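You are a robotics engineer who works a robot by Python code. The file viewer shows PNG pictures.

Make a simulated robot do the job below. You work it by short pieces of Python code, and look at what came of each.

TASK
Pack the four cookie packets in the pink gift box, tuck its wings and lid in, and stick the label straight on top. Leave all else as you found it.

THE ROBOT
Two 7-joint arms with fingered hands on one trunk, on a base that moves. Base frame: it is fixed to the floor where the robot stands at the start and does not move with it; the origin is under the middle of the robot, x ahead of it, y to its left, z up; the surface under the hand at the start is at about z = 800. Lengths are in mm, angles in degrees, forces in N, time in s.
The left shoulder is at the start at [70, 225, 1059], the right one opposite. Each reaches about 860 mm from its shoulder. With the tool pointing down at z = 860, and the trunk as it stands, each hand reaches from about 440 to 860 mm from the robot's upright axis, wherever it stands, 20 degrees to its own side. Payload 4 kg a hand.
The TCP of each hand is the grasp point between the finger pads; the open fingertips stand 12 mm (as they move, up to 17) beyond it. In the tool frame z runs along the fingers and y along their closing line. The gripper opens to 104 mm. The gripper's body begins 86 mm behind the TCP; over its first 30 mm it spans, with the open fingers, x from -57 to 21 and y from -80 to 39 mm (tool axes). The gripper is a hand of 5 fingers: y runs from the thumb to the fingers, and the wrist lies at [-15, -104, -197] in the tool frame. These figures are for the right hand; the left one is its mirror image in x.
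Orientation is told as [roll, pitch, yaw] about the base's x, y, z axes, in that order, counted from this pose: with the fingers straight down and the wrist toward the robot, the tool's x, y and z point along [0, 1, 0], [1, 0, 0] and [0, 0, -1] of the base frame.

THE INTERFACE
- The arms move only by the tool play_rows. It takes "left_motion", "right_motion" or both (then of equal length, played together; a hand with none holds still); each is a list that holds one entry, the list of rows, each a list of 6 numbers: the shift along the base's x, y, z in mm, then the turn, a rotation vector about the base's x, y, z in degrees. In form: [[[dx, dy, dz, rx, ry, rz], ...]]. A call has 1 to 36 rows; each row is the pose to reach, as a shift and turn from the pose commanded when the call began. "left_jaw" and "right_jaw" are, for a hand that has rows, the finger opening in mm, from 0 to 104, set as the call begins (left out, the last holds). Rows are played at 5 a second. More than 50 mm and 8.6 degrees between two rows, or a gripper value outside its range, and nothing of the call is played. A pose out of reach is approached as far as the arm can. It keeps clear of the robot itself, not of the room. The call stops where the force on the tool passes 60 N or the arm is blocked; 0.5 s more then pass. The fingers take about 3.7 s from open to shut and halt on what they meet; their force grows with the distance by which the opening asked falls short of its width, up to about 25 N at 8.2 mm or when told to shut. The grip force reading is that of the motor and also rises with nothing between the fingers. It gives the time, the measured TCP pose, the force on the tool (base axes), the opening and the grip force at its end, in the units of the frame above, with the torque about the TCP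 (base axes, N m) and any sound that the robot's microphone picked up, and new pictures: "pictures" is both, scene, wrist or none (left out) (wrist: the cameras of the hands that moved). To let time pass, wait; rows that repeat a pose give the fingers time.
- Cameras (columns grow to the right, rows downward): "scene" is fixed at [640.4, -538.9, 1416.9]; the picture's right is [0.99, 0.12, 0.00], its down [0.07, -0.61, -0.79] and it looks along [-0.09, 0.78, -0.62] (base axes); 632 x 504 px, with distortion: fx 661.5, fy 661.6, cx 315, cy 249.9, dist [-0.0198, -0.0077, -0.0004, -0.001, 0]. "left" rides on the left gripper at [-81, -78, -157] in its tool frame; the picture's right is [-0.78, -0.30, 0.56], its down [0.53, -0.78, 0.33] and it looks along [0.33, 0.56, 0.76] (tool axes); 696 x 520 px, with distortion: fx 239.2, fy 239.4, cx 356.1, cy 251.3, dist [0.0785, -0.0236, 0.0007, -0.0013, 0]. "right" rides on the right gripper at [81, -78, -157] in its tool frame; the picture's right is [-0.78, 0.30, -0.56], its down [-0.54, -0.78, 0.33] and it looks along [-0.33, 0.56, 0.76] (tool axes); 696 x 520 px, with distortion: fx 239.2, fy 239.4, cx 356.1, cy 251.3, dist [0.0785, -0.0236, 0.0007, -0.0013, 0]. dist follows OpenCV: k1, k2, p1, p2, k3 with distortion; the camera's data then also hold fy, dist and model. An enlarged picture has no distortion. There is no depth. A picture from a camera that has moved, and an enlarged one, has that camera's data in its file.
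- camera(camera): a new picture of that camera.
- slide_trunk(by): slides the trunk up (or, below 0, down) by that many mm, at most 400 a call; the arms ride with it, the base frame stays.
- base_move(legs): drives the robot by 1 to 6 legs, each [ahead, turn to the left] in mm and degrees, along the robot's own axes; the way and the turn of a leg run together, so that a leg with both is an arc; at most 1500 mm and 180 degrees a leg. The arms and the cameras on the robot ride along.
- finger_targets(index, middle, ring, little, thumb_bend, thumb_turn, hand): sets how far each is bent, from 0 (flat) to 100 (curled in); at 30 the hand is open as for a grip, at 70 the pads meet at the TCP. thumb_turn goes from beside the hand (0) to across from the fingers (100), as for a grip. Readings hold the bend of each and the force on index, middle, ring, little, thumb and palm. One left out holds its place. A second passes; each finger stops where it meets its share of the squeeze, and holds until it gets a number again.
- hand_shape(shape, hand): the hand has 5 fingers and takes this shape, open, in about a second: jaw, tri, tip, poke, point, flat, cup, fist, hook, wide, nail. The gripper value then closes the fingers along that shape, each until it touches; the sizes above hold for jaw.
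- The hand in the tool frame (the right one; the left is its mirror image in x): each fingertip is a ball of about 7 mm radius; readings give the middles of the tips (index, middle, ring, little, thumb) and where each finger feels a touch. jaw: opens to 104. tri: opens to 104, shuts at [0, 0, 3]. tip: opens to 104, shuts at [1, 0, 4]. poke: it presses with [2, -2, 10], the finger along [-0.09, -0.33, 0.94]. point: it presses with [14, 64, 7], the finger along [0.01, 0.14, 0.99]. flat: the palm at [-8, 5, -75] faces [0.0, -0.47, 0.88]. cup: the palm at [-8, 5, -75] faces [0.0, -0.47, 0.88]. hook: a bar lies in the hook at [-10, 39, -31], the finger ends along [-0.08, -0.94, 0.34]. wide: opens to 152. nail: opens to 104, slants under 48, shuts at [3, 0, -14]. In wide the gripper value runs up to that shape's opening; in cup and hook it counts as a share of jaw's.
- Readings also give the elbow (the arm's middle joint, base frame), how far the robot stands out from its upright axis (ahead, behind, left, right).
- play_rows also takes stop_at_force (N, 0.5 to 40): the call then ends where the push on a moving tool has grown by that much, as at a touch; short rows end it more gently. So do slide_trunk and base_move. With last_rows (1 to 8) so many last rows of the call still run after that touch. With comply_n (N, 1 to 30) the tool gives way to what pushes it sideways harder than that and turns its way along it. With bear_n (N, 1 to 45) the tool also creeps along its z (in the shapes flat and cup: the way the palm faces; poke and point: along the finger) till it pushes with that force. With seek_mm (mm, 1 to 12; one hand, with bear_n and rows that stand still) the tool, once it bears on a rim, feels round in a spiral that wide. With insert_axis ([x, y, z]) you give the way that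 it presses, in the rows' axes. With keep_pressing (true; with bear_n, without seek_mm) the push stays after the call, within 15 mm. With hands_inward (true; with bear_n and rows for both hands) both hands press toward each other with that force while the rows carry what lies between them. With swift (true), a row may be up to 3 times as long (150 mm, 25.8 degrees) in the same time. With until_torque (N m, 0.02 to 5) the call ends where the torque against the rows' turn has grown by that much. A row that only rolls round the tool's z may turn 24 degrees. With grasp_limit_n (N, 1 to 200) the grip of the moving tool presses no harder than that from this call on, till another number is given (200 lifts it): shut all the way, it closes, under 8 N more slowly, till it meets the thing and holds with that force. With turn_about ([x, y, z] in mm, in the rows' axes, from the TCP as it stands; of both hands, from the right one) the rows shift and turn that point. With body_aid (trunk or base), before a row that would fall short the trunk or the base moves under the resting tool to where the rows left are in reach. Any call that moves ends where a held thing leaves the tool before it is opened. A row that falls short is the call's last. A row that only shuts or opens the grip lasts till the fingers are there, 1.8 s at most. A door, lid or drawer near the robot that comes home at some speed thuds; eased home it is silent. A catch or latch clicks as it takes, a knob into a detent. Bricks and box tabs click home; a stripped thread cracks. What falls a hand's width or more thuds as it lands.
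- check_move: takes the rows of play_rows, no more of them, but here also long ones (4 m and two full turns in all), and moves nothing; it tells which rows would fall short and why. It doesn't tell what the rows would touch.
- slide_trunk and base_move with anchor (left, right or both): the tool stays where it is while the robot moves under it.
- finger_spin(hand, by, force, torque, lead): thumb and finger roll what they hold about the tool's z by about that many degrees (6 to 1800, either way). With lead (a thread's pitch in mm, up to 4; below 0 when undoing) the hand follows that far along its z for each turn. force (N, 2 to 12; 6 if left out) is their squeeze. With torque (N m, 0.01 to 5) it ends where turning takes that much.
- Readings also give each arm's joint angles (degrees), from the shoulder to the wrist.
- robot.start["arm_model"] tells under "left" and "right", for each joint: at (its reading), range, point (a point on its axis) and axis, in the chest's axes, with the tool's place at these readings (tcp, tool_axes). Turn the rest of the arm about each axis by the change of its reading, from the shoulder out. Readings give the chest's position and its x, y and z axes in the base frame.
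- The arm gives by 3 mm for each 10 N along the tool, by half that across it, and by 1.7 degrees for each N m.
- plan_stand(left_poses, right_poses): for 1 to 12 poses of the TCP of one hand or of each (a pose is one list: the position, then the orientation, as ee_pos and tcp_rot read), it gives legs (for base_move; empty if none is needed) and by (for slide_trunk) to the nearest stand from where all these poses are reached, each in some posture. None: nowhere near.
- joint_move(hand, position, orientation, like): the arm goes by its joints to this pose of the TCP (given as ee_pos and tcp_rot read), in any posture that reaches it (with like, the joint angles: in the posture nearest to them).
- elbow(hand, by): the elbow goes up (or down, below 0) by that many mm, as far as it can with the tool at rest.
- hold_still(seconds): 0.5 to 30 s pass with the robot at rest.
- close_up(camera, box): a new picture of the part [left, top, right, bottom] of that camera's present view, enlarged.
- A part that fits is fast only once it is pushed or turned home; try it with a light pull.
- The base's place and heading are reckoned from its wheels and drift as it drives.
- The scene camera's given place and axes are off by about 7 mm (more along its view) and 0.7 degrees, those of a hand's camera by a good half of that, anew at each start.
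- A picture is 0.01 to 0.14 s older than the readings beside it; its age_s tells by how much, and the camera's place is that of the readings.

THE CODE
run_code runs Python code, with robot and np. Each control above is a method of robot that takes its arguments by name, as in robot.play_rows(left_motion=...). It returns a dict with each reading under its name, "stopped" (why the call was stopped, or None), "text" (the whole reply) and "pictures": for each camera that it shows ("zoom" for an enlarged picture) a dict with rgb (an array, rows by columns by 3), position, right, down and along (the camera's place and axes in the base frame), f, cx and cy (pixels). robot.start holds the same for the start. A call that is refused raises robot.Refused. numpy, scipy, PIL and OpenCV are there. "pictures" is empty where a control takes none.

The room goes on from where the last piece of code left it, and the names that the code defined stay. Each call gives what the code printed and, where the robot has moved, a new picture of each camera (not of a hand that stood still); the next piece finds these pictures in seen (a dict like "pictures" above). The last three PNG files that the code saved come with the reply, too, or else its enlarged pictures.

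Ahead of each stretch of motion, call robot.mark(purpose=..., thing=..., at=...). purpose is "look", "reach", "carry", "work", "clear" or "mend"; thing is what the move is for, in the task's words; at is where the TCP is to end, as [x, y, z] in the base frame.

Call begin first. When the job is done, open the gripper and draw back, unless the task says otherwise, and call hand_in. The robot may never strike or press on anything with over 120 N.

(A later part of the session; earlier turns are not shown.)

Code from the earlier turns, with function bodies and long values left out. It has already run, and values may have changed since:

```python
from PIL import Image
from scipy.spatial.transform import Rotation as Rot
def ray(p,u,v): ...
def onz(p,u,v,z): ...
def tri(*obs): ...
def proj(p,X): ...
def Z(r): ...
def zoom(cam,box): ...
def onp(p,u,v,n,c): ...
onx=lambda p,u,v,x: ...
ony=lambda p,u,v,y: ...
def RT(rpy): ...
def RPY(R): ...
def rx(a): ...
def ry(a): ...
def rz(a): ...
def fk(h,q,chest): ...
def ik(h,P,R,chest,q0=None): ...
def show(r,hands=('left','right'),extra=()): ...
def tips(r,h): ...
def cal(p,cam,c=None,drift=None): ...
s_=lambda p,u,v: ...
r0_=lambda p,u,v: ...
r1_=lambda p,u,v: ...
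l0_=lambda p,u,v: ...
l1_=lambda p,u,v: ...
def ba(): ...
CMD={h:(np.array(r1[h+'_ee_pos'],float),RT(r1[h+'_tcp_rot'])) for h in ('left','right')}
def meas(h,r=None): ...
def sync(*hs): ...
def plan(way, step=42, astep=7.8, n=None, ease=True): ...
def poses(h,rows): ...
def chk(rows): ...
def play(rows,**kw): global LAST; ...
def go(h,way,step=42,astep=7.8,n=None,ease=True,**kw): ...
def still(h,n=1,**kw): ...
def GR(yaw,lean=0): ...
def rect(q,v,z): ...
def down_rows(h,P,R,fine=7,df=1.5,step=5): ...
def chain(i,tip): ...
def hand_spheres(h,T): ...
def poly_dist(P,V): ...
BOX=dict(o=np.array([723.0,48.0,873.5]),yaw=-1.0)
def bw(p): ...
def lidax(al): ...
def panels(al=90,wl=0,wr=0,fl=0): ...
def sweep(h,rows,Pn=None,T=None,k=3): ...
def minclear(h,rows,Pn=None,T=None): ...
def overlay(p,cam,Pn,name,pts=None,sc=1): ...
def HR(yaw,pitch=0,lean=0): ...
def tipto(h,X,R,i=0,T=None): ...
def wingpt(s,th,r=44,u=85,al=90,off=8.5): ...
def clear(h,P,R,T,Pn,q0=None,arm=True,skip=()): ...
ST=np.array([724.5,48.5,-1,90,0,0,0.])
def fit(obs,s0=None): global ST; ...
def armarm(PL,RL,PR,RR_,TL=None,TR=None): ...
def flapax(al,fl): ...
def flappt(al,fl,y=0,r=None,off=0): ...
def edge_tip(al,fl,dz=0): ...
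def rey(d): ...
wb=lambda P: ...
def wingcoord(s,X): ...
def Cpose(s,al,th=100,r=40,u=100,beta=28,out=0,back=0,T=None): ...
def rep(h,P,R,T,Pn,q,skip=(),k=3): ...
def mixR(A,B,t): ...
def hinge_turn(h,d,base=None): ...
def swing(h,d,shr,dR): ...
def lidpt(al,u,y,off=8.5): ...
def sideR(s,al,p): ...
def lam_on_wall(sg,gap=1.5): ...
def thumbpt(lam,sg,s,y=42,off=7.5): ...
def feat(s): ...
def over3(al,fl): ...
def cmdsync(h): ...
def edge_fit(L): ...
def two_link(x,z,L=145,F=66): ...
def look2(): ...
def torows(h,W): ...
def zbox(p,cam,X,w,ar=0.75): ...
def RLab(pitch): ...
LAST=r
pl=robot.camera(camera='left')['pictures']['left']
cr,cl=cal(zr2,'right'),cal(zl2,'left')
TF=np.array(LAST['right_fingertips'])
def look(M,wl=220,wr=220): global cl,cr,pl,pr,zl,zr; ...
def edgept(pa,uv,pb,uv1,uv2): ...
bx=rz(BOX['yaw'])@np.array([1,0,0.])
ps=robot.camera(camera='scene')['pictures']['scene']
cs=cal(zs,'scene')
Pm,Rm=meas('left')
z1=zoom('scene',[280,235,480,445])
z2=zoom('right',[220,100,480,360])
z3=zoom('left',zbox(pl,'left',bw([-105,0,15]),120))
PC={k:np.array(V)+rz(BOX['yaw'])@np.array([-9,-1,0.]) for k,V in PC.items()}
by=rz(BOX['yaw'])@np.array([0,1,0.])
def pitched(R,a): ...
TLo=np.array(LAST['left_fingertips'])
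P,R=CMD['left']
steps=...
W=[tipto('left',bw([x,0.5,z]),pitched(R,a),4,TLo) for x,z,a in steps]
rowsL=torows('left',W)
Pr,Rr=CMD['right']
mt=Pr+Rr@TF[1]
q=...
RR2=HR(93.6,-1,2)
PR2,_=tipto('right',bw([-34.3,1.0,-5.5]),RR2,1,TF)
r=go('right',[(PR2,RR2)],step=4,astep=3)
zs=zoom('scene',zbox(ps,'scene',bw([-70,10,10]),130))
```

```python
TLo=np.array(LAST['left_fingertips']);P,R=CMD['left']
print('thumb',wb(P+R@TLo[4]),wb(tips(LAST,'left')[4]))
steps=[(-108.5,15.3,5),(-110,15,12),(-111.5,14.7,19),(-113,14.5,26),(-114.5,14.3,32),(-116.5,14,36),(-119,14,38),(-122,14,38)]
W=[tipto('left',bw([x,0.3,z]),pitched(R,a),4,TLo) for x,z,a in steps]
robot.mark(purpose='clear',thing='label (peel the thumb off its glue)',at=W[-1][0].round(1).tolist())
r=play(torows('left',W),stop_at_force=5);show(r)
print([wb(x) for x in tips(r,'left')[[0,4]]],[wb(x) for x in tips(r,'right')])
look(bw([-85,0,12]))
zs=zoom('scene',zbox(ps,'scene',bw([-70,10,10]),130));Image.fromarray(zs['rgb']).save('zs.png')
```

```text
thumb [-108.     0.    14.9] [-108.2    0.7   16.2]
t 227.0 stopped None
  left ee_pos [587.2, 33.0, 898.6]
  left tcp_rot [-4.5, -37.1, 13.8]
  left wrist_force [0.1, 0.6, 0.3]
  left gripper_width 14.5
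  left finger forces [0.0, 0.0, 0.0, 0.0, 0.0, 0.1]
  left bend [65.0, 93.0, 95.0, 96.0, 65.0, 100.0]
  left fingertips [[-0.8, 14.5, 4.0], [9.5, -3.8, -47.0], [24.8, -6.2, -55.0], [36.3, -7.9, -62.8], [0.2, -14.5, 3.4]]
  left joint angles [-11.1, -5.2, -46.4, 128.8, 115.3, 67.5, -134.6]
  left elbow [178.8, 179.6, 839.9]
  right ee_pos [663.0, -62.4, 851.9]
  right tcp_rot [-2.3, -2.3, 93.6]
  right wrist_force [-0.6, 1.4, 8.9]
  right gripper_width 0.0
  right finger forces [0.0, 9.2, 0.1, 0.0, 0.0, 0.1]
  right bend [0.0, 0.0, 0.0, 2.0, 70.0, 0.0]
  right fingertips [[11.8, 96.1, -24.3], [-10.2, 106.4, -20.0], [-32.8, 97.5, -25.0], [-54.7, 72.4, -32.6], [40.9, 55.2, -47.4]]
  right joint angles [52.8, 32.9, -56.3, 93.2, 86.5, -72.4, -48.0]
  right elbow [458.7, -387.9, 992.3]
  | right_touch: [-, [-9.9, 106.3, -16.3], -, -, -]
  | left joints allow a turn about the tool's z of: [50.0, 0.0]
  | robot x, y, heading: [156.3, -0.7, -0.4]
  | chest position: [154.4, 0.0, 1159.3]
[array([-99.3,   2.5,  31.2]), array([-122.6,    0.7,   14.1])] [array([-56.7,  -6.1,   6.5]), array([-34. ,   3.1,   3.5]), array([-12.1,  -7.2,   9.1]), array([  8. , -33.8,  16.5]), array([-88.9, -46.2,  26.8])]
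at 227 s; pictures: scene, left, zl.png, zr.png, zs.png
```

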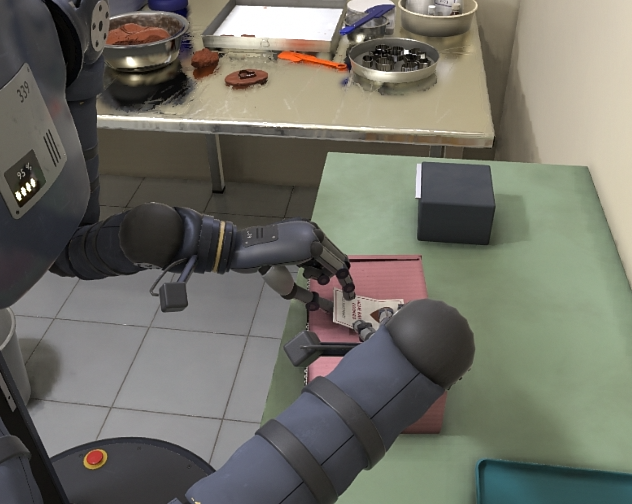

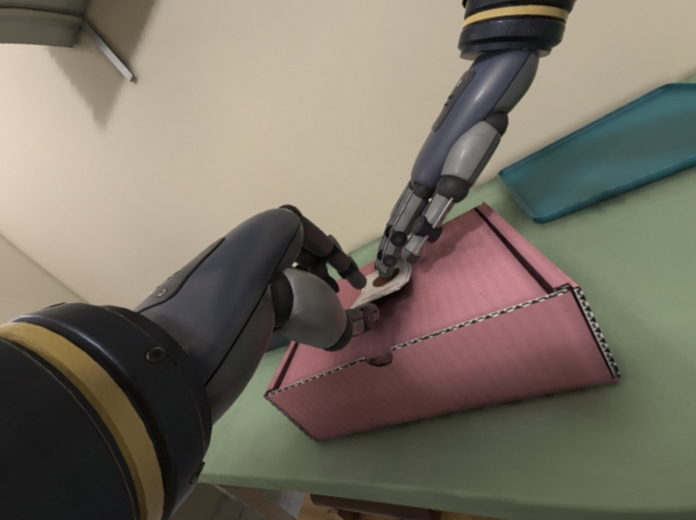

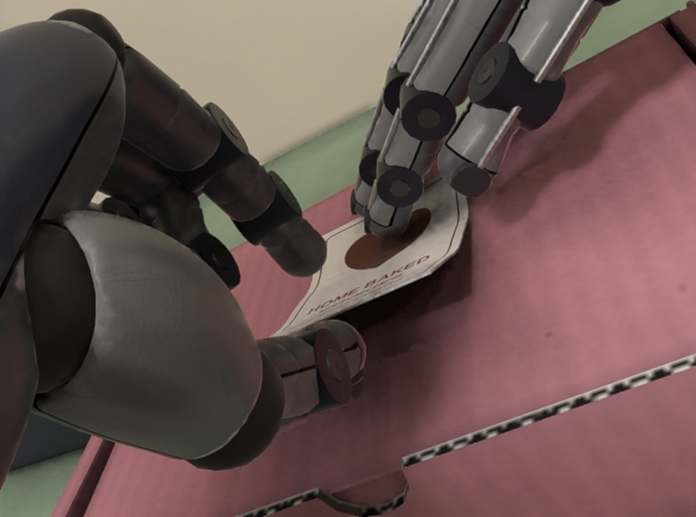

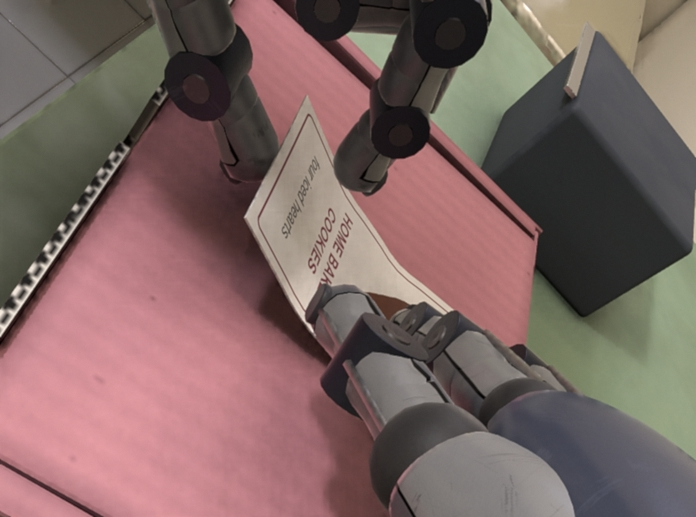

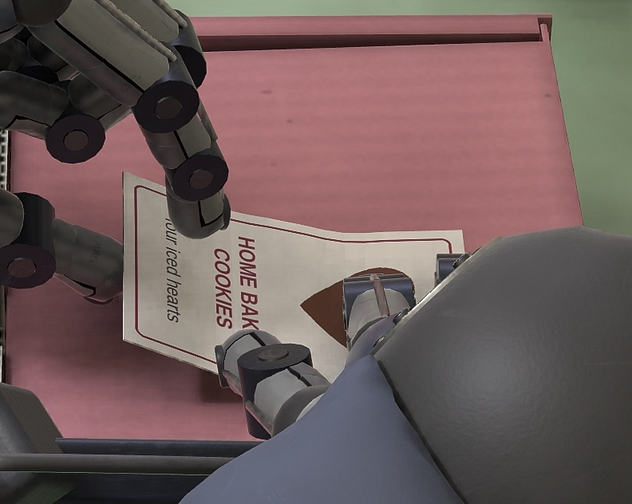

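```python
cs=cal(zs,'scene')
print('NR',wb(tri((cs,123,340),(cr,244,217),(cl,433,274))[0]),'FL',wb(onz(cs,463,230,872.5)),'BL',wb(onz(cs,552,16,873)))
print('hinge2 R',wb(tri((cr,303,320),(cl,462,245))[0]))
P,R=CMD['left'];Pr,Rr=CMD['right']
RR3=HR(93.6,-1,-1)
PLrest=np.array([580,200,965.]);RLrest=HR(0,-42)
wayL=[(P-14*bx+[0,0,5],R),(P-27*bx+25*by+[0,0,22],mixR(R,RLrest,.2)),(PLrest,RLrest)]
wayR=[(Pr,Rr),(Pr+[0,0,2],Rr),tipto('right',bw([-38,0.5,19]),RR3,1,TF)]
rows=plan({'left':wayL,'right':wayR},step=26)
chk(rows)
for (a,A),(b,B) in zip(poses('left',rows),poses('right',rows)):
    print(wb(a+A@TLo[0]),wb(a+A@TLo[4]),[wb(b+B@TF[i]).round().tolist() for i in (0,1,4)],armarm(a,A,b,B))
minclear('left',rows,PC)
```

```text
NR [-118.8  -30.1   19.7] FL [-31.1  29.9  -0.5] BL [  2.1 116.    0. ]
hinge2 R [-90.8 -31.5   6.9]
9 rows: left hand would fall short: row 4, 5, 6, 7, 8, 9 (row 4: joint 4 at its end (1 is at the shoulder); short by 12.0 mm and 1.0 degrees; the last pose is in reach with the trunk moved by 100.0 mm; with body_aid the robot looks for a place from which the rows are in reach)
left fingertips at the last pose, as now bent (base frame): [[593.0, 199.0, 972.0], [545.0, 209.0, 998.0], [538.0, 225.0, 1002.0], [533.0, 236.0, 1006.0], [571.0, 200.0, 953.0]]
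right fingertips at the last pose, as now bent (base frame): [[640.0, 29.0, 897.0], [662.0, 41.0, 893.0], [685.0, 32.0, 897.0], [708.0, 9.0, 905.0], [614.0, -13.0, 921.0]]
[-112.3    2.4   35.8] [-135.7    0.3   18.8] [[-58.0, -8.0, -1.0], [-34.0, 1.0, -5.0], [-89.0, -47.0, 21.0]] (42.2, 'indexD', 'thumbD')
[-125.3   20.8   50. ] [-148.5   19.5   32.6] [[-58.0, -8.0, 0.0], [-34.0, 1.0, -4.0], [-89.0, -47.0, 22.0]] (67.2, 'indexD', 'thumbD')
[-123.8   41.9   60.9] [-146.9   41.5   43.3] [[-58.0, -8.0, 3.0], [-34.0, 1.0, -2.0], [-89.0, -47.0, 24.0]] (82.7, 'indexD', 'indexM')
[-120.8   63.4   71. ] [-143.6   63.9   53. ] [[-58.0, -8.0, 6.0], [-35.0, 1.0, 1.0], [-90.0, -47.0, 27.0]] (98.1, 'indexD', 'indexM')
[-116.5   86.2   80.1] [-139.    87.6   61.9] [[-59.0, -8.0, 9.0], [-35.0, 1.0, 4.0], [-90.0, -47.0, 31.0]] (115.5, 'indexD', 'indexM')
[-110.2  110.5   88. ] [-132.5  112.5   69.5] [[-59.0, -8.0, 13.0], [-36.0, 1.0, 8.0], [-90.0, -48.0, 36.0]] (134.4, 'indexD', 'indexD')
[-101.2  136.2   94.2] [-123.2  139.    75.5] [[-60.0, -8.0, 18.0], [-37.0, 1.0, 13.0], [-91.0, -48.0, 41.0]] (154.1, 'indexD', 'indexD')
[-92.4 156.4  97.6] [-114.2  159.8   78.7] [[-61.0, -8.0, 23.0], [-38.0, 1.0, 17.0], [-91.0, -48.0, 46.0]] (168.8, 'indexD', 'middleD')
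[-87.6 166.2  98.7] [-109.2  169.8   79.8] [[-61.0, -9.0, 25.0], [-38.0, 0.0, 19.0], [-92.0, -48.0, 48.0]] (175.5, 'indexD', 'middleD')
[('lid', (9.8, 'thumbD', [574.0, 31.0, 903.0])), ('flap', (12.0, 'thumbD', [574.0, 31.0, 903.0])), ('front', (13.0, 'thumbD', [574.0, 31.0, 903.0])), ('wingL', (55.2, 'thumbD', [560.0, 116.0, 947.0]))]
at 227 s; pictures: scene
```

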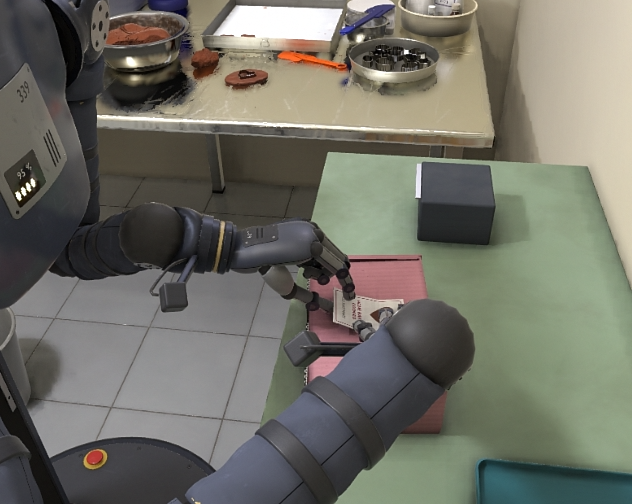

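```python
for PLrest,RLrest in ((np.array([600,215,935.]),HR(-5,-62)),(np.array([610,215,935.]),HR(-15,-55)),(np.array([615,215,930.]),HR(-20,-45))):
    wayL=[(P-12*bx+[0,0,2],R),(P-24*bx+20*by+[0,0,16],mixR(R,RLrest,.2)),(PLrest,RLrest)]
    rows=plan({'left':wayL,'right':wayR},step=24)
    chk(rows);minclear('left',rows,PC)
    print([wb(a+A@TLo[4]).round().tolist() for a,A in poses('left',rows)])
```

```text
11 rows: every row is in reach
left fingertips at the last pose, as now bent (base frame): [[610.0, 213.0, 946.0], [557.0, 228.0, 954.0], [551.0, 245.0, 955.0], [545.0, 256.0, 958.0], [596.0, 216.0, 921.0]]
right fingertips at the last pose, as now bent (base frame): [[640.0, 29.0, 897.0], [662.0, 41.0, 893.0], [685.0, 32.0, 897.0], [708.0, 9.0, 905.0], [614.0, -13.0, 921.0]]
[('lid', (7.0, 'thumbD', [576.0, 31.0, 900.0])), ('flap', (10.5, 'thumbD', [576.0, 31.0, 900.0])), ('front', (11.2, 'thumbD', [576.0, 31.0, 900.0])), ('Li', (35.8, 'thumbD', [570.0, 140.0, 932.0]))]
[[-134.0, 0.0, 16.0], [-145.0, 16.0, 27.0], [-143.0, 34.0, 32.0], [-140.0, 52.0, 36.0], [-136.0, 70.0, 40.0], [-130.0, 90.0, 42.0], [-123.0, 111.0, 45.0], [-113.0, 133.0, 46.0], [-100.0, 156.0, 47.0], [-89.0, 174.0, 48.0], [-83.0, 182.0, 48.0]]
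11 rows: left hand would fall short: row 6, 7, 8 (row 6: joint 4 at its end (1 is at the shoulder); short by 21.0 mm and 4.0 degrees; another posture of the arm reaches the last pose; with body_aid the robot looks for a place from which the rows are in reach)
left fingertips at the last pose, as now bent (base frame): [[620.0, 211.0, 945.0], [573.0, 235.0, 959.0], [569.0, 252.0, 961.0], [566.0, 264.0, 965.0], [604.0, 217.0, 922.0]]
right fingertips at the last pose, as now bent (base frame): [[640.0, 29.0, 897.0], [662.0, 41.0, 893.0], [685.0, 32.0, 897.0], [708.0, 9.0, 905.0], [614.0, -13.0, 921.0]]
[('lid', (7.0, 'thumbD', [576.0, 31.0, 900.0])), ('flap', (10.4, 'thumbD', [576.0, 31.0, 900.0])), ('front', (11.2, 'thumbD', [576.0, 31.0, 900.0])), ('wingL', (35.9, 'thumbD', [567.0, 120.0, 929.0]))]
[[-134.0, 0.0, 16.0], [-145.0, 17.0, 28.0], [-143.0, 34.0, 33.0], [-140.0, 53.0, 37.0], [-136.0, 72.0, 40.0], [-130.0, 92.0, 43.0], [-122.0, 112.0, 45.0], [-110.0, 134.0, 47.0], [-95.0, 156.0, 48.0], [-82.0, 174.0, 48.0], [-74.0, 182.0, 48.0]]
11 rows: left hand would fall short: row 5, 6, 7, 8, 9, 10, 11 (row 5: joint 4 at its end (1 is at the shoulder); short by 20.0 mm and 4.0 degrees; another posture of the arm reaches the last pose; with body_aid the robot looks for a place from which the rows are in reach)
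left fingertips at the last pose, as now bent (base frame): [[626.0, 210.0, 938.0], [584.0, 236.0, 961.0], [582.0, 254.0, 964.0], [581.0, 266.0, 969.0], [607.0, 218.0, 918.0]]
right fingertips at the last pose, as now bent (base frame): [[640.0, 29.0, 897.0], [662.0, 41.0, 893.0], [685.0, 32.0, 897.0], [708.0, 9.0, 905.0], [614.0, -13.0, 921.0]]
[('lid', (7.0, 'thumbD', [576.0, 31.0, 900.0])), ('flap', (10.4, 'thumbD', [576.0, 31.0, 900.0])), ('front', (11.2, 'thumbD', [576.0, 31.0, 900.0])), ('Lo', (33.3, 'thumbD', [574.0, 141.0, 928.0]))]
[[-134.0, 0.0, 16.0], [-146.0, 17.0, 28.0], [-144.0, 35.0, 33.0], [-141.0, 53.0, 36.0], [-137.0, 73.0, 38.0], [-131.0, 93.0, 41.0], [-122.0, 113.0, 42.0], [-110.0, 135.0, 43.0], [-94.0, 157.0, 44.0], [-79.0, 175.0, 44.0], [-71.0, 183.0, 44.0]]
at 227 s; pictures: scene
```

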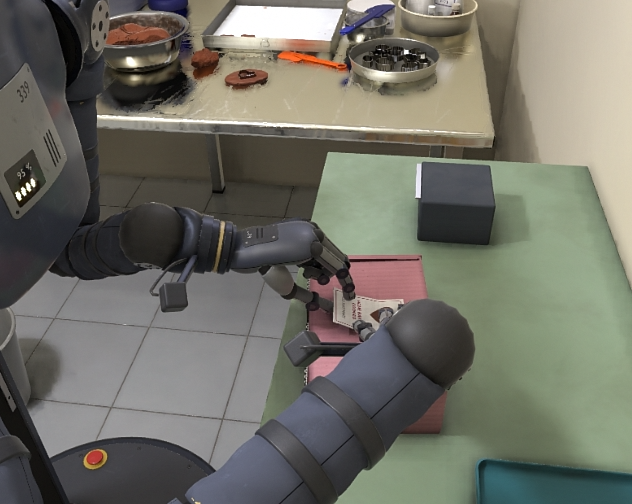

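```python
PLrest,RLrest=np.array([600,215,935.]),HR(-5,-62)
wayL=[(P-12*bx+[0,0,2],R),(P-24*bx+20*by+[0,0,16],mixR(R,RLrest,.2)),(PLrest,RLrest)]
rows=plan({'left':wayL,'right':wayR},step=24)
robot.mark(purpose='clear',thing='label',at=PLrest.tolist())
r=play(rows);show(r,('left',))
if not r['stopped']:
    RR4=HR(93.6,-1,0)
    way=[tipto('right',bw([-62,0,20]),RR4,1,TF),tipto('right',bw([-75,-1,10]),RR4,1,TF)]
    rows=plan({'right':way},step=12,ease=False)
    W=poses('right',rows)+[tipto('right',bw([-76,-1.5,z]),RR4,1,TF) for z in (4,-1,-5,-7.5,-7.5)]
    robot.mark(purpose='work',thing='label (press its middle onto the lid)',at=W[-1][0].round(1).tolist())
    r=play(torows('right',W));show(r,('right',));print([wb(x) for x in tips(r,'right')])
look(bw([-80,0,5]),300,220)
zs=zoom('scene',zbox(ps,'scene',bw([-70,10,10]),130));Image.fromarray(zs['rgb']).save('zs.png')
```

```text
t 230.6 stopped None
  left ee_pos [598.8, 214.2, 934.0]
  left tcp_rot [0.7, -62.0, -5.9]
  left wrist_force [-0.8, -0.3, -0.7]
  left gripper_width 14.6
  left finger forces [0.0, 0.1, 0.0, 0.1, 0.0, 0.0]
  left bend [65.0, 93.0, 95.0, 96.0, 65.0, 100.0]
  left fingertips [[-0.8, 14.5, 4.0], [9.5, -3.8, -47.0], [24.8, -6.2, -55.0], [36.3, -7.9, -62.8], [0.2, -14.5, 3.4]]
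  left joint angles [-5.1, 63.4, -45.6, 137.2, 108.6, 59.1, -74.8]
  left elbow [226.8, 514.2, 996.8]
  | left joints allow a turn about the tool's z of: [70.0, -130.0]
  | right joints allow a turn about the tool's z of: [120.0, -140.0]
  | robot x, y, heading: [156.4, -0.7, -0.4]
  | chest position: [156.1, 0.3, 1158.8]
t 232.9 stopped None
  right ee_pos [621.1, -72.5, 850.2]
  right tcp_rot [0.0, -2.1, 92.9]
  right wrist_force [0.8, -2.1, 8.6]
  right gripper_width 0.0
  right finger forces [0.1, 6.2, 1.7, 0.1, 0.0, 0.1]
  right bend [0.0, 0.0, 0.0, 2.0, 70.0, 0.0]
  right fingertips [[12.1, 96.3, -25.2], [-11.1, 108.4, -22.8], [-32.2, 98.2, -23.3], [-56.1, 73.9, -34.0], [40.9, 55.2, -47.4]]
  right joint angles [49.4, 37.4, -55.9, 102.0, 86.1, -72.1, -42.7]
  right elbow [439.8, -413.3, 991.0]
  | right_touch: [-, [-11.0, 109.9, -19.1], [-33.0, 97.7, -18.1], -, -]
  | right joints allow a turn about the tool's z of: [120.0, -150.0]
  | robot x, y, heading: [156.4, -0.7, -0.4]
  | chest position: [154.6, -0.9, 1158.6]
[array([-97.6, -10.9,   5.9]), array([-73.7,  -0.3,   4. ]), array([-53.3, -11.9,   4.1]), array([-31.1, -38.1,  13.9]), array([-129.1,  -50.8,   26.6])]
at 233 s; pictures: scene, right, left, zl.png, zr.png, zs.png
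```

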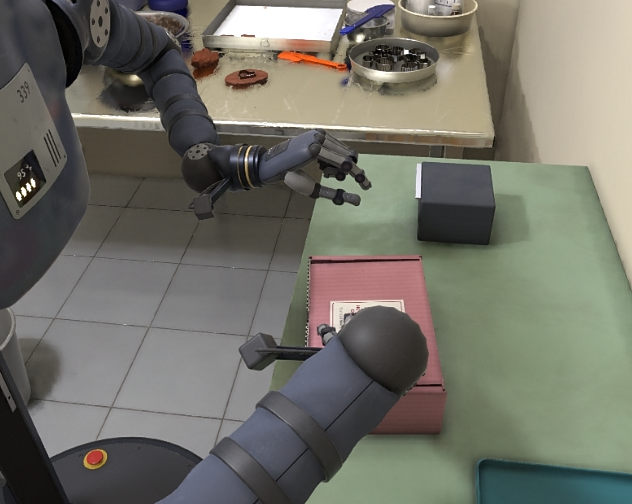

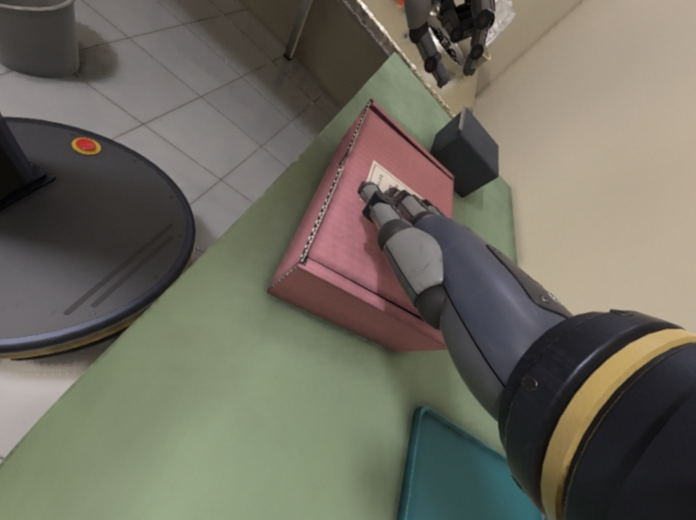

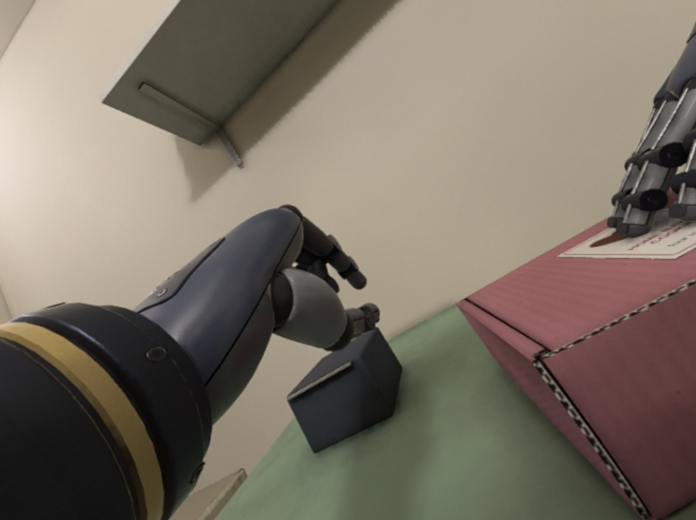

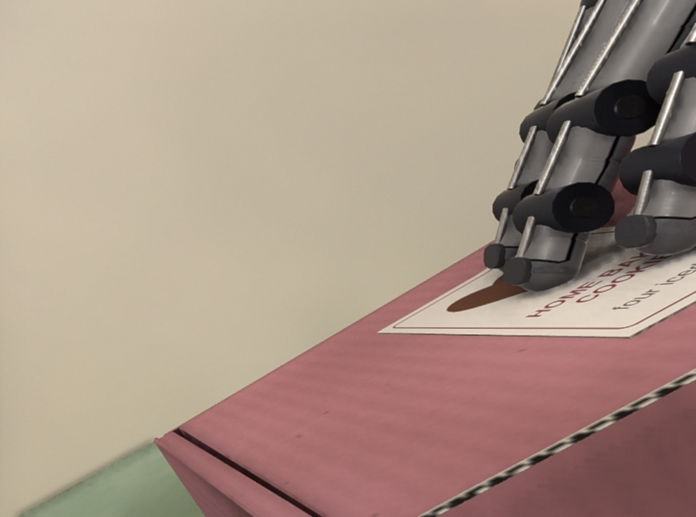

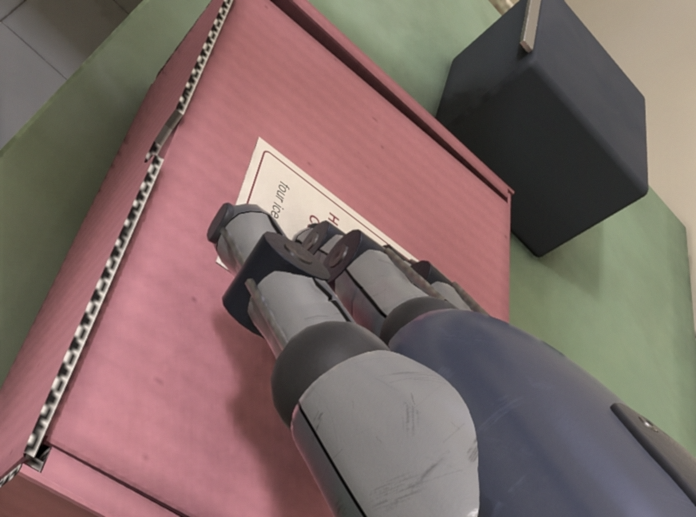

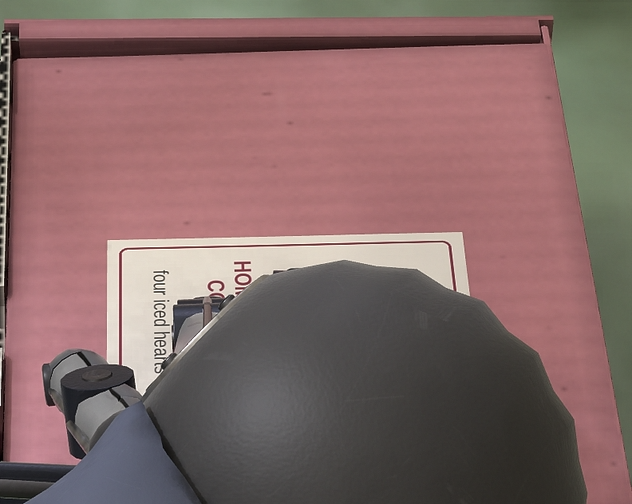

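```python
W=[tipto('right',bw([x,y,z]),RR4,1,TF) for x,y,z in ((-76,-1,2),(-78,-1,11),(-88,-1,15),(-101,-1,14),(-107.5,-1,8),(-108,-1.5,2),(-108,-1.5,-3),(-108,-1.5,-7),(-108,-1.5,-9.5),(-108,-1.5,-9.5))]
robot.mark(purpose='work',thing='label (press its near end onto the lid)',at=W[-1][0].round(1).tolist())
r=play(torows('right',W));show(r,('right',));print([wb(x) for x in tips(r,'right')])
look(bw([-80,0,5]),300,220)
zs=zoom('scene',zbox(ps,'scene',bw([-70,10,10]),130));Image.fromarray(zs['rgb']).save('zs.png')
```

```text
t 235.4 stopped None
  right ee_pos [588.5, -76.4, 847.2]
  right tcp_rot [-0.1, -2.1, 93.1]
  right wrist_force [-1.5, -2.1, 7.8]
  right gripper_width 0.0
  right finger forces [0.7, 5.2, 1.6, 0.0, 0.0, 0.0]
  right bend [0.0, 0.0, 0.0, 1.0, 70.0, 0.0]
  right fingertips [[12.1, 96.3, -25.2], [-11.3, 108.8, -24.4], [-33.2, 99.0, -26.0], [-56.1, 73.9, -34.0], [40.9, 55.2, -47.4]]
  right joint angles [46.6, 40.6, -55.8, 109.0, 84.6, -70.9, -39.4]
  right elbow [424.9, -425.8, 987.3]
  | right_touch: [[12.5, 95.9, -19.5], [-10.4, 107.8, -18.4], [-32.5, 97.4, -19.8], -, -]
  | right joints allow a turn about the tool's z of: [110.0, -160.0]
  | robot x, y, heading: [156.3, -0.7, -0.4]
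  | chest position: [154.5, -1.0, 1158.6]
[array([-130.8,  -11. ,    2.9]), array([-106.7,   -0. ,    2.6]), array([-85.5, -11.2,   3.9]), array([-64.2, -38. ,  11. ]), array([-162.3,  -51. ,   23.5])]
at 235 s; pictures: scene, right, zl.png, zr.png, zs.png
```

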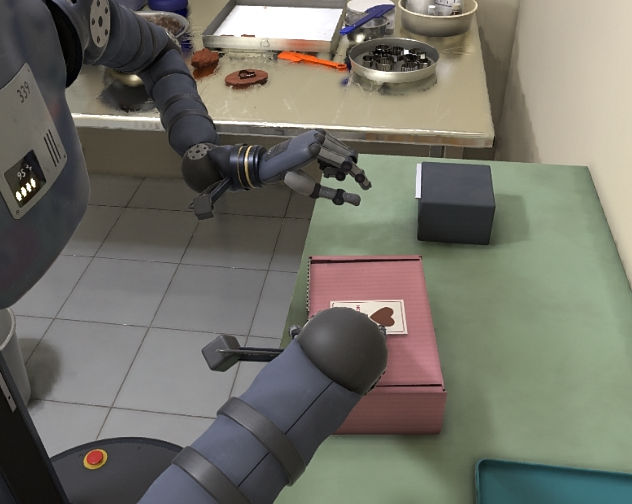

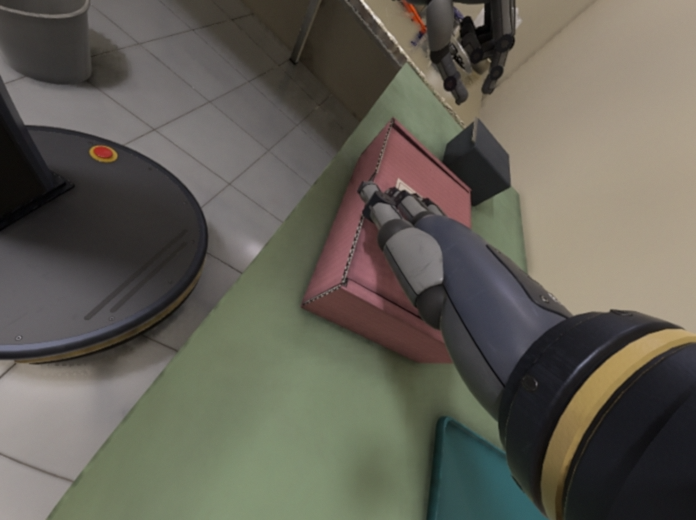

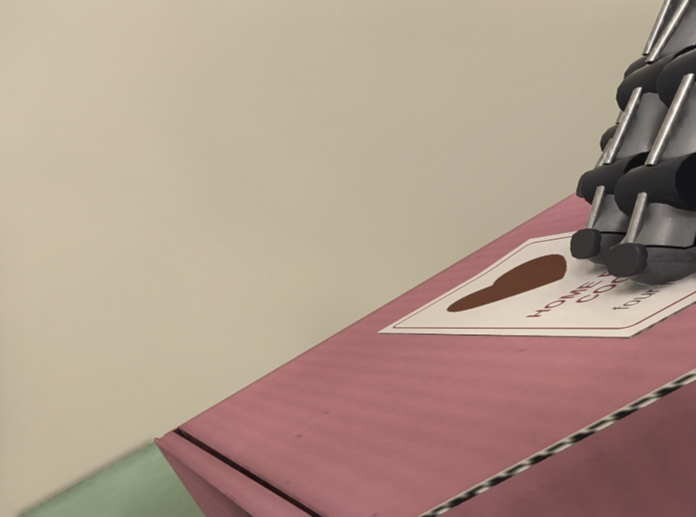

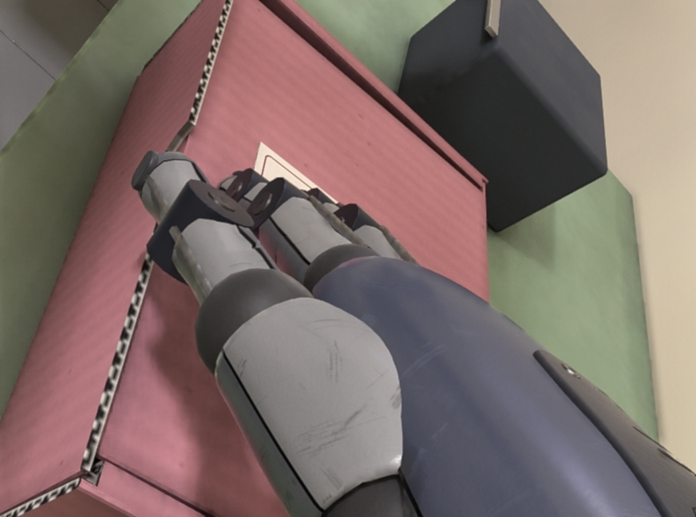

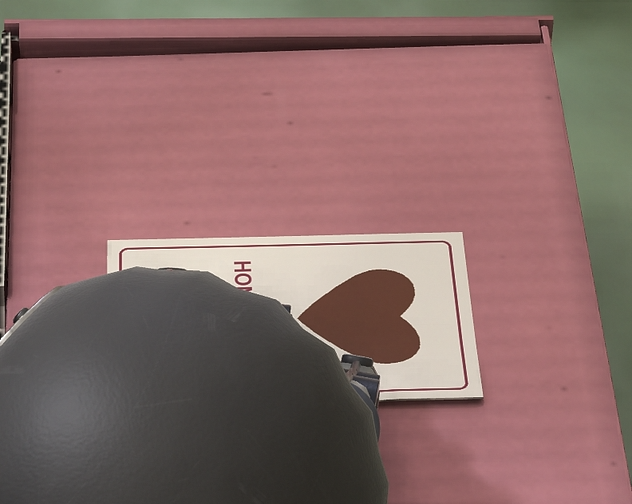

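```python
z1=zoom('scene',zbox(ps,'scene',bw([-42,-15,0]),70));Image.fromarray(z1['rgb']).save('z1.png')
z2=zoom('left',[545,180,695,292]);Image.fromarray(z2['rgb']).save('z2.png')
cs=cal(zs,'scene')
print('FL',wb(tri((cs,463,232),(cl,378,332))[0]),'FR',wb(tri((cs,483,397),(cl,531,238))[0]),'NL',wb(tri((cs,107,240),(cl,629,337))[0]),'BL',wb(tri((cs,553,17),(cl,154,439))[0]))
```

```text
FL [-31.6  27.8   0.1] FR [-33.1 -32.1   1.7] NL [-121.6   29.7   -2.9] BL [  2.3 115.8  -0.1]
at 235 s; pictures: z1.png, z2.png
```

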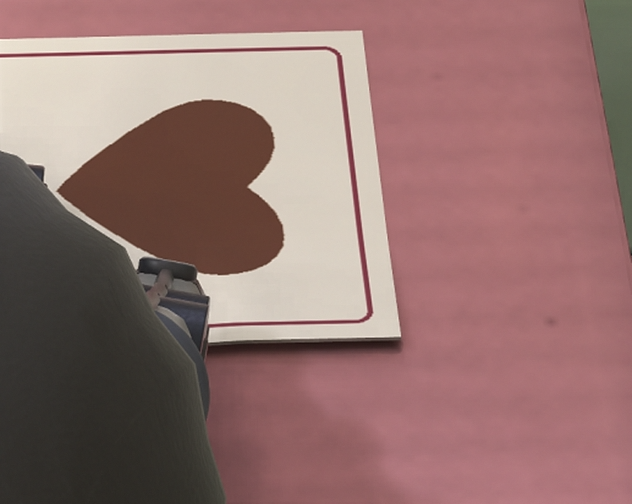

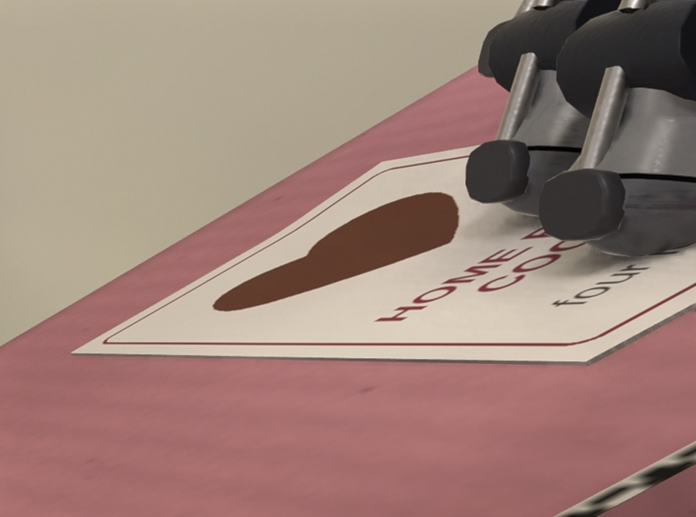

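```python
RR5=HR(95.5,-14,1.5)
def RP(x,y,z,R): return tipto('right',bw([x,y,z]),R,1,TF)
a,A=RP(-77,-13,0,RR5);print([wb(a+A@t) for t in TF])
W=[RP(-108,-1,1,RR4),RP(-106,-2,11,mixR(RR4,RR5,.1)),RP(-96,-6,16,mixR(RR4,RR5,.5)),RP(-84,-11,15,mixR(RR4,RR5,.9)),RP(-78,-13,9,RR5)]+[RP(-78,-13,z,RR5) for z in (3,-3,-8,-12,-14,-14)]
rows=torows('right',W);chk(rows)
robot.mark(purpose='work',thing='label (press its right half down)',at=W[-1][0].round(1).tolist())
r=play(rows);show(r,('right',));print([wb(x) for x in tips(r,'right')])
z2=zoom('left',[545,180,695,292]);Image.fromarray(z2['rgb']).save('z2.png')
zs=zoom('scene',zbox(ps,'scene',bw([-70,10,10]),130));Image.fromarray(zs['rgb']).save('zs.png')
```

```text
[array([-100.2,  -23.6,    2.3]), array([-77., -13.,   0.]), array([-54.6, -23.6,   3.7]), array([-34.3, -49.6,   5.9]), array([-130.2,  -67.8,   14.3])]
11 rows: every row is in reach
right fingertips at the last pose, as now bent (base frame): [[602.0, 9.0, 862.0], [624.0, 24.0, 865.0], [647.0, 15.0, 865.0], [671.0, -9.0, 867.0], [577.0, -37.0, 874.0]]
t 238.1 stopped None
  right ee_pos [624.4, -76.3, 824.2]
  right tcp_rot [-2.3, -15.9, 95.4]
  right wrist_force [-1.4, -2.2, 13.5]
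  right gripper_width 0.0
  right finger forces [3.5, 6.5, 3.6, 0.0, 0.0, 0.0]
  right bend [0.0, 0.0, 0.0, 1.0, 70.0, 0.0]
  right fingertips [[11.7, 96.3, -25.8], [-9.9, 108.3, -23.2], [-32.4, 99.7, -24.5], [-56.1, 73.9, -34.0], [40.9, 55.2, -47.4]]
  right joint angles [40.3, 39.6, -50.7, 96.5, 98.3, -64.2, -62.4]
  right elbow [406.5, -422.9, 963.5]
  | right_touch: [[11.8, 95.6, -22.2], [-9.7, 108.2, -18.4], [-33.2, 97.9, -21.8], -, -]
  | right joints allow a turn about the tool's z of: [140.0, -140.0]
  | robot x, y, heading: [156.3, -0.7, -0.4]
  | chest position: [153.7, -0.5, 1158.5]
[array([-99.8, -25.1,   1.9]), array([-77.9, -13.5,   3.5]), array([-55.6, -22.9,   3.3]), array([-33. , -51.1,   6.3]), array([-130.9,  -69.5,   10.3])]
at 238 s; pictures: scene, right, z2.png, zs.png
```

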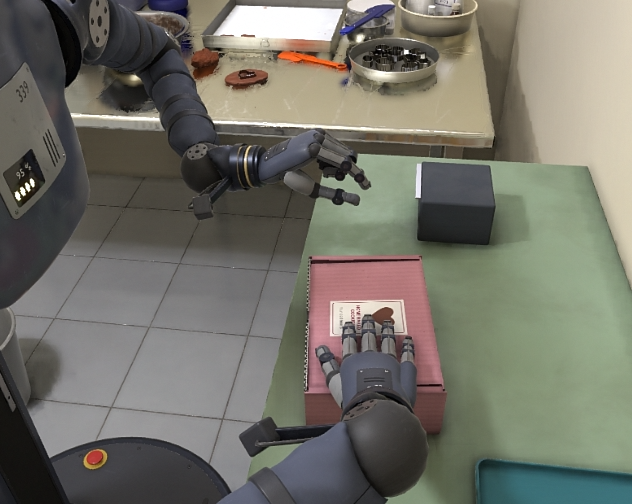

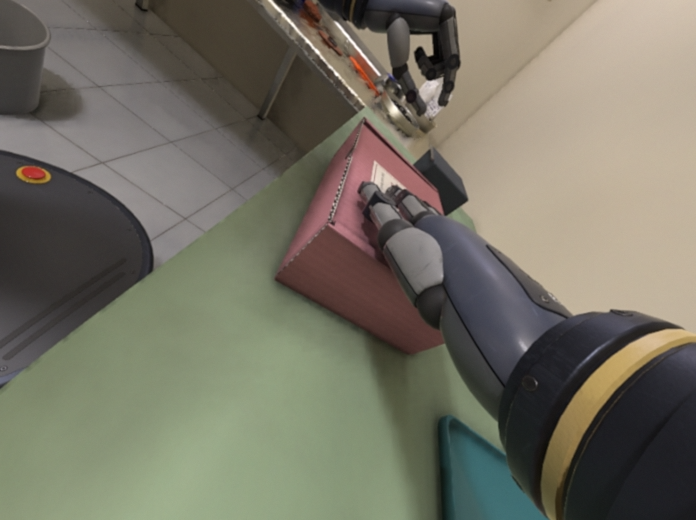

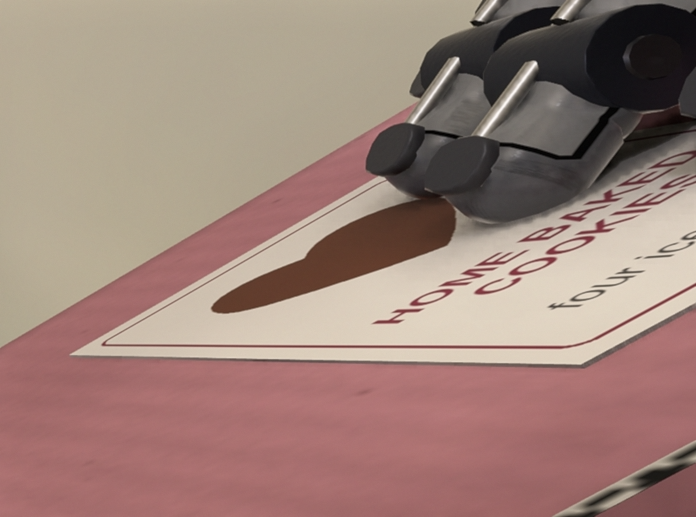

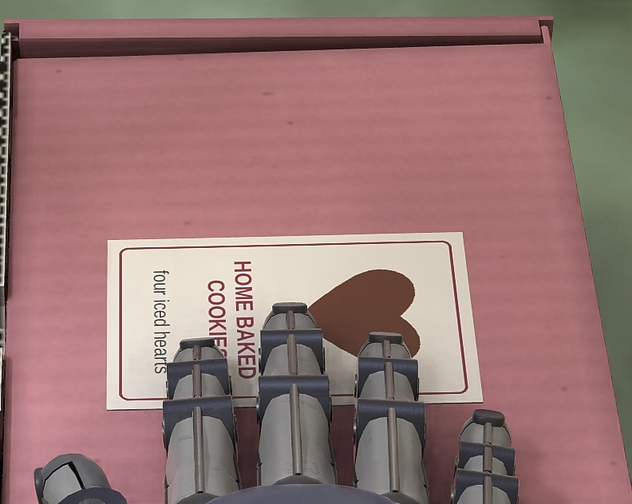

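```python
W=[RP(-78,-13,-3,RR5),RP(-78,-12,9,RR5),RP(-78,-2,14,RR5),RP(-78,14,14,RR5),RP(-78,22,8,RR5)]+[RP(-78,22,z,RR5) for z in (1,-6,-12,-15.5,-15.5)]
rows=torows('right',W)
robot.mark(purpose='work',thing='label (press its left half down)',at=W[-1][0].round(1).tolist())
r=play(rows);show(r,('right',));print([wb(x) for x in tips(r,'right')])
z2=zoom('left',[545,180,695,292]);Image.fromarray(z2['rgb']).save('z2.png')
zs=zoom('scene',zbox(ps,'scene',bw([-70,10,10]),130));Image.fromarray(zs['rgb']).save('zs.png')
```

```text
t 240.6 stopped None
  right ee_pos [620.5, -41.4, 823.4]
  right tcp_rot [-2.3, -16.4, 95.1]
  right wrist_force [-0.2, -3.2, 14.8]
  right gripper_width 0.0
  right finger forces [3.3, 7.6, 3.4, 0.3, 0.0, 0.0]
  right bend [0.0, 0.0, 0.0, 1.0, 70.0, 0.0]
  right fingertips [[11.9, 98.0, -27.1], [-11.3, 109.0, -23.6], [-32.9, 98.5, -26.1], [-53.3, 73.6, -34.8], [40.9, 55.2, -47.4]]
  right joint angles [40.8, 35.7, -52.4, 97.2, 94.2, -62.3, -57.9]
  right elbow [413.4, -408.1, 957.4]
  | right_touch: [[12.1, 96.6, -21.9], [-11.0, 109.2, -18.9], [-33.1, 98.3, -21.4], -, -]
  | right joints allow a turn about the tool's z of: [140.0, -140.0]
  | robot x, y, heading: [156.3, -0.7, -0.4]
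  | chest position: [153.9, -0.5, 1158.5]
[array([-99.4,  10.9,   3.6]), array([-75.7,  21.6,   4.2]), array([-54.6,   9.9,   4.5]), array([-35.3, -17.2,   6.6]), array([-130.5,  -34.7,    9.8])]
at 241 s; pictures: scene, right, z2.png, zs.png
```

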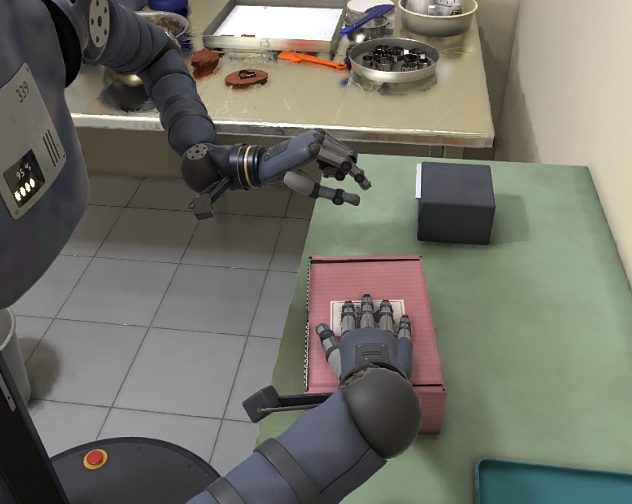

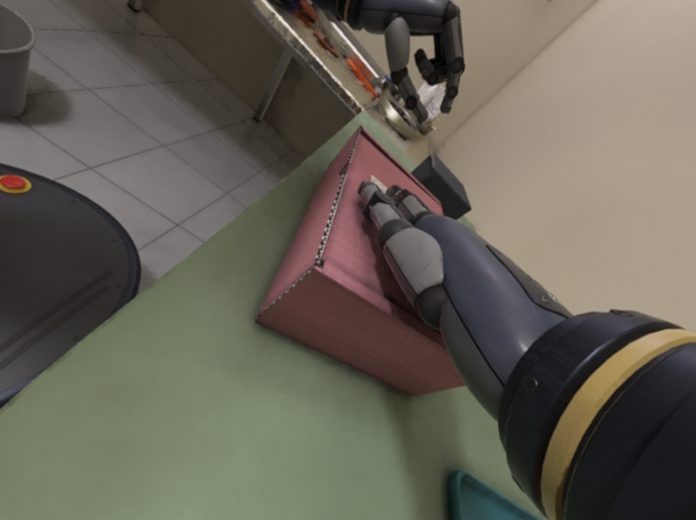

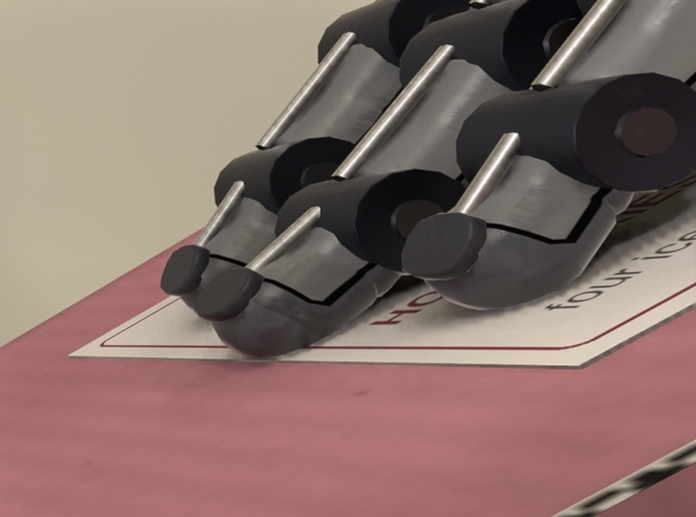

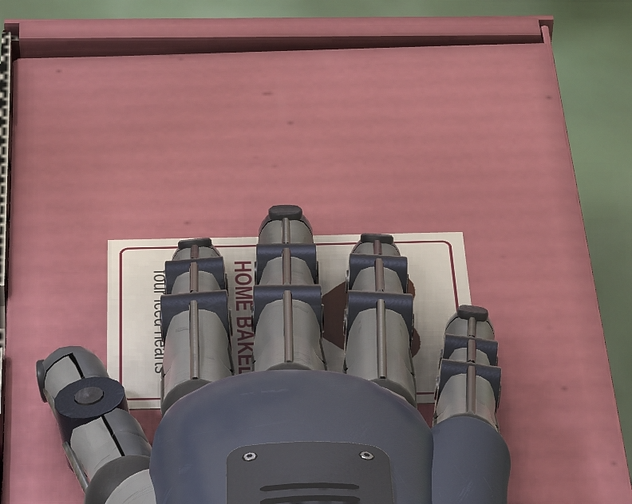

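```python
way=[RP(-78,20,16,RR5),RP(-90,-75,60,HR(85,-14,0))]
rows=plan({'right':way},step=26);chk(rows)
robot.mark(purpose='clear',thing='label',at=way[-1][0].round(1).tolist())
r=play(rows);show(r,('right',))
z2=zoom('left',[535,175,695,295]);Image.fromarray(z2['rgb']).save('z2.png')
zs=zoom('scene',zbox(ps,'scene',bw([-70,10,10]),130));Image.fromarray(zs['rgb']).save('zs.png')
pr=robot.camera(camera='right')['pictures']['right'];zr=zoom('right',zbox(pr,'right',bw([-80,-20,0]),200));Image.fromarray(zr['rgb']).save('zr.png')
```

```text
7 rows: every row is in reach
right fingertips at the last pose, as now bent (base frame): [[596.0, -49.0, 939.0], [620.0, -39.0, 938.0], [641.0, -52.0, 938.0], [660.0, -80.0, 940.0], [563.0, -91.0, 949.0]]
t 242.4 stopped None
  right ee_pos [599.5, -139.7, 889.9]
  right tcp_rot [0.3, -13.3, 84.8]
  right wrist_force [-0.6, -0.1, -0.8]
  right gripper_width 95.9
  right finger forces [0.0, 0.1, 0.0, 0.0, 0.0, 0.0]
  right bend [0.0, 0.0, 1.0, 2.0, 70.0, 0.0]
  right fingertips [[10.8, 95.9, -24.6], [-10.4, 107.1, -19.0], [-33.3, 97.2, -24.0], [-54.5, 72.7, -32.6], [40.9, 55.2, -47.4]]
  right joint angles [39.7, 54.3, -44.4, 111.2, 100.3, -63.3, -46.9]
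  right elbow [362.6, -484.3, 1012.0]
  | right joints allow a turn about the tool's z of: [170.0, -160.0]
  | robot x, y, heading: [156.4, -0.7, -0.4]
  | chest position: [155.8, 1.1, 1158.7]
at 242 s; pictures: scene, right, z2.png, zs.png, zr.png
```

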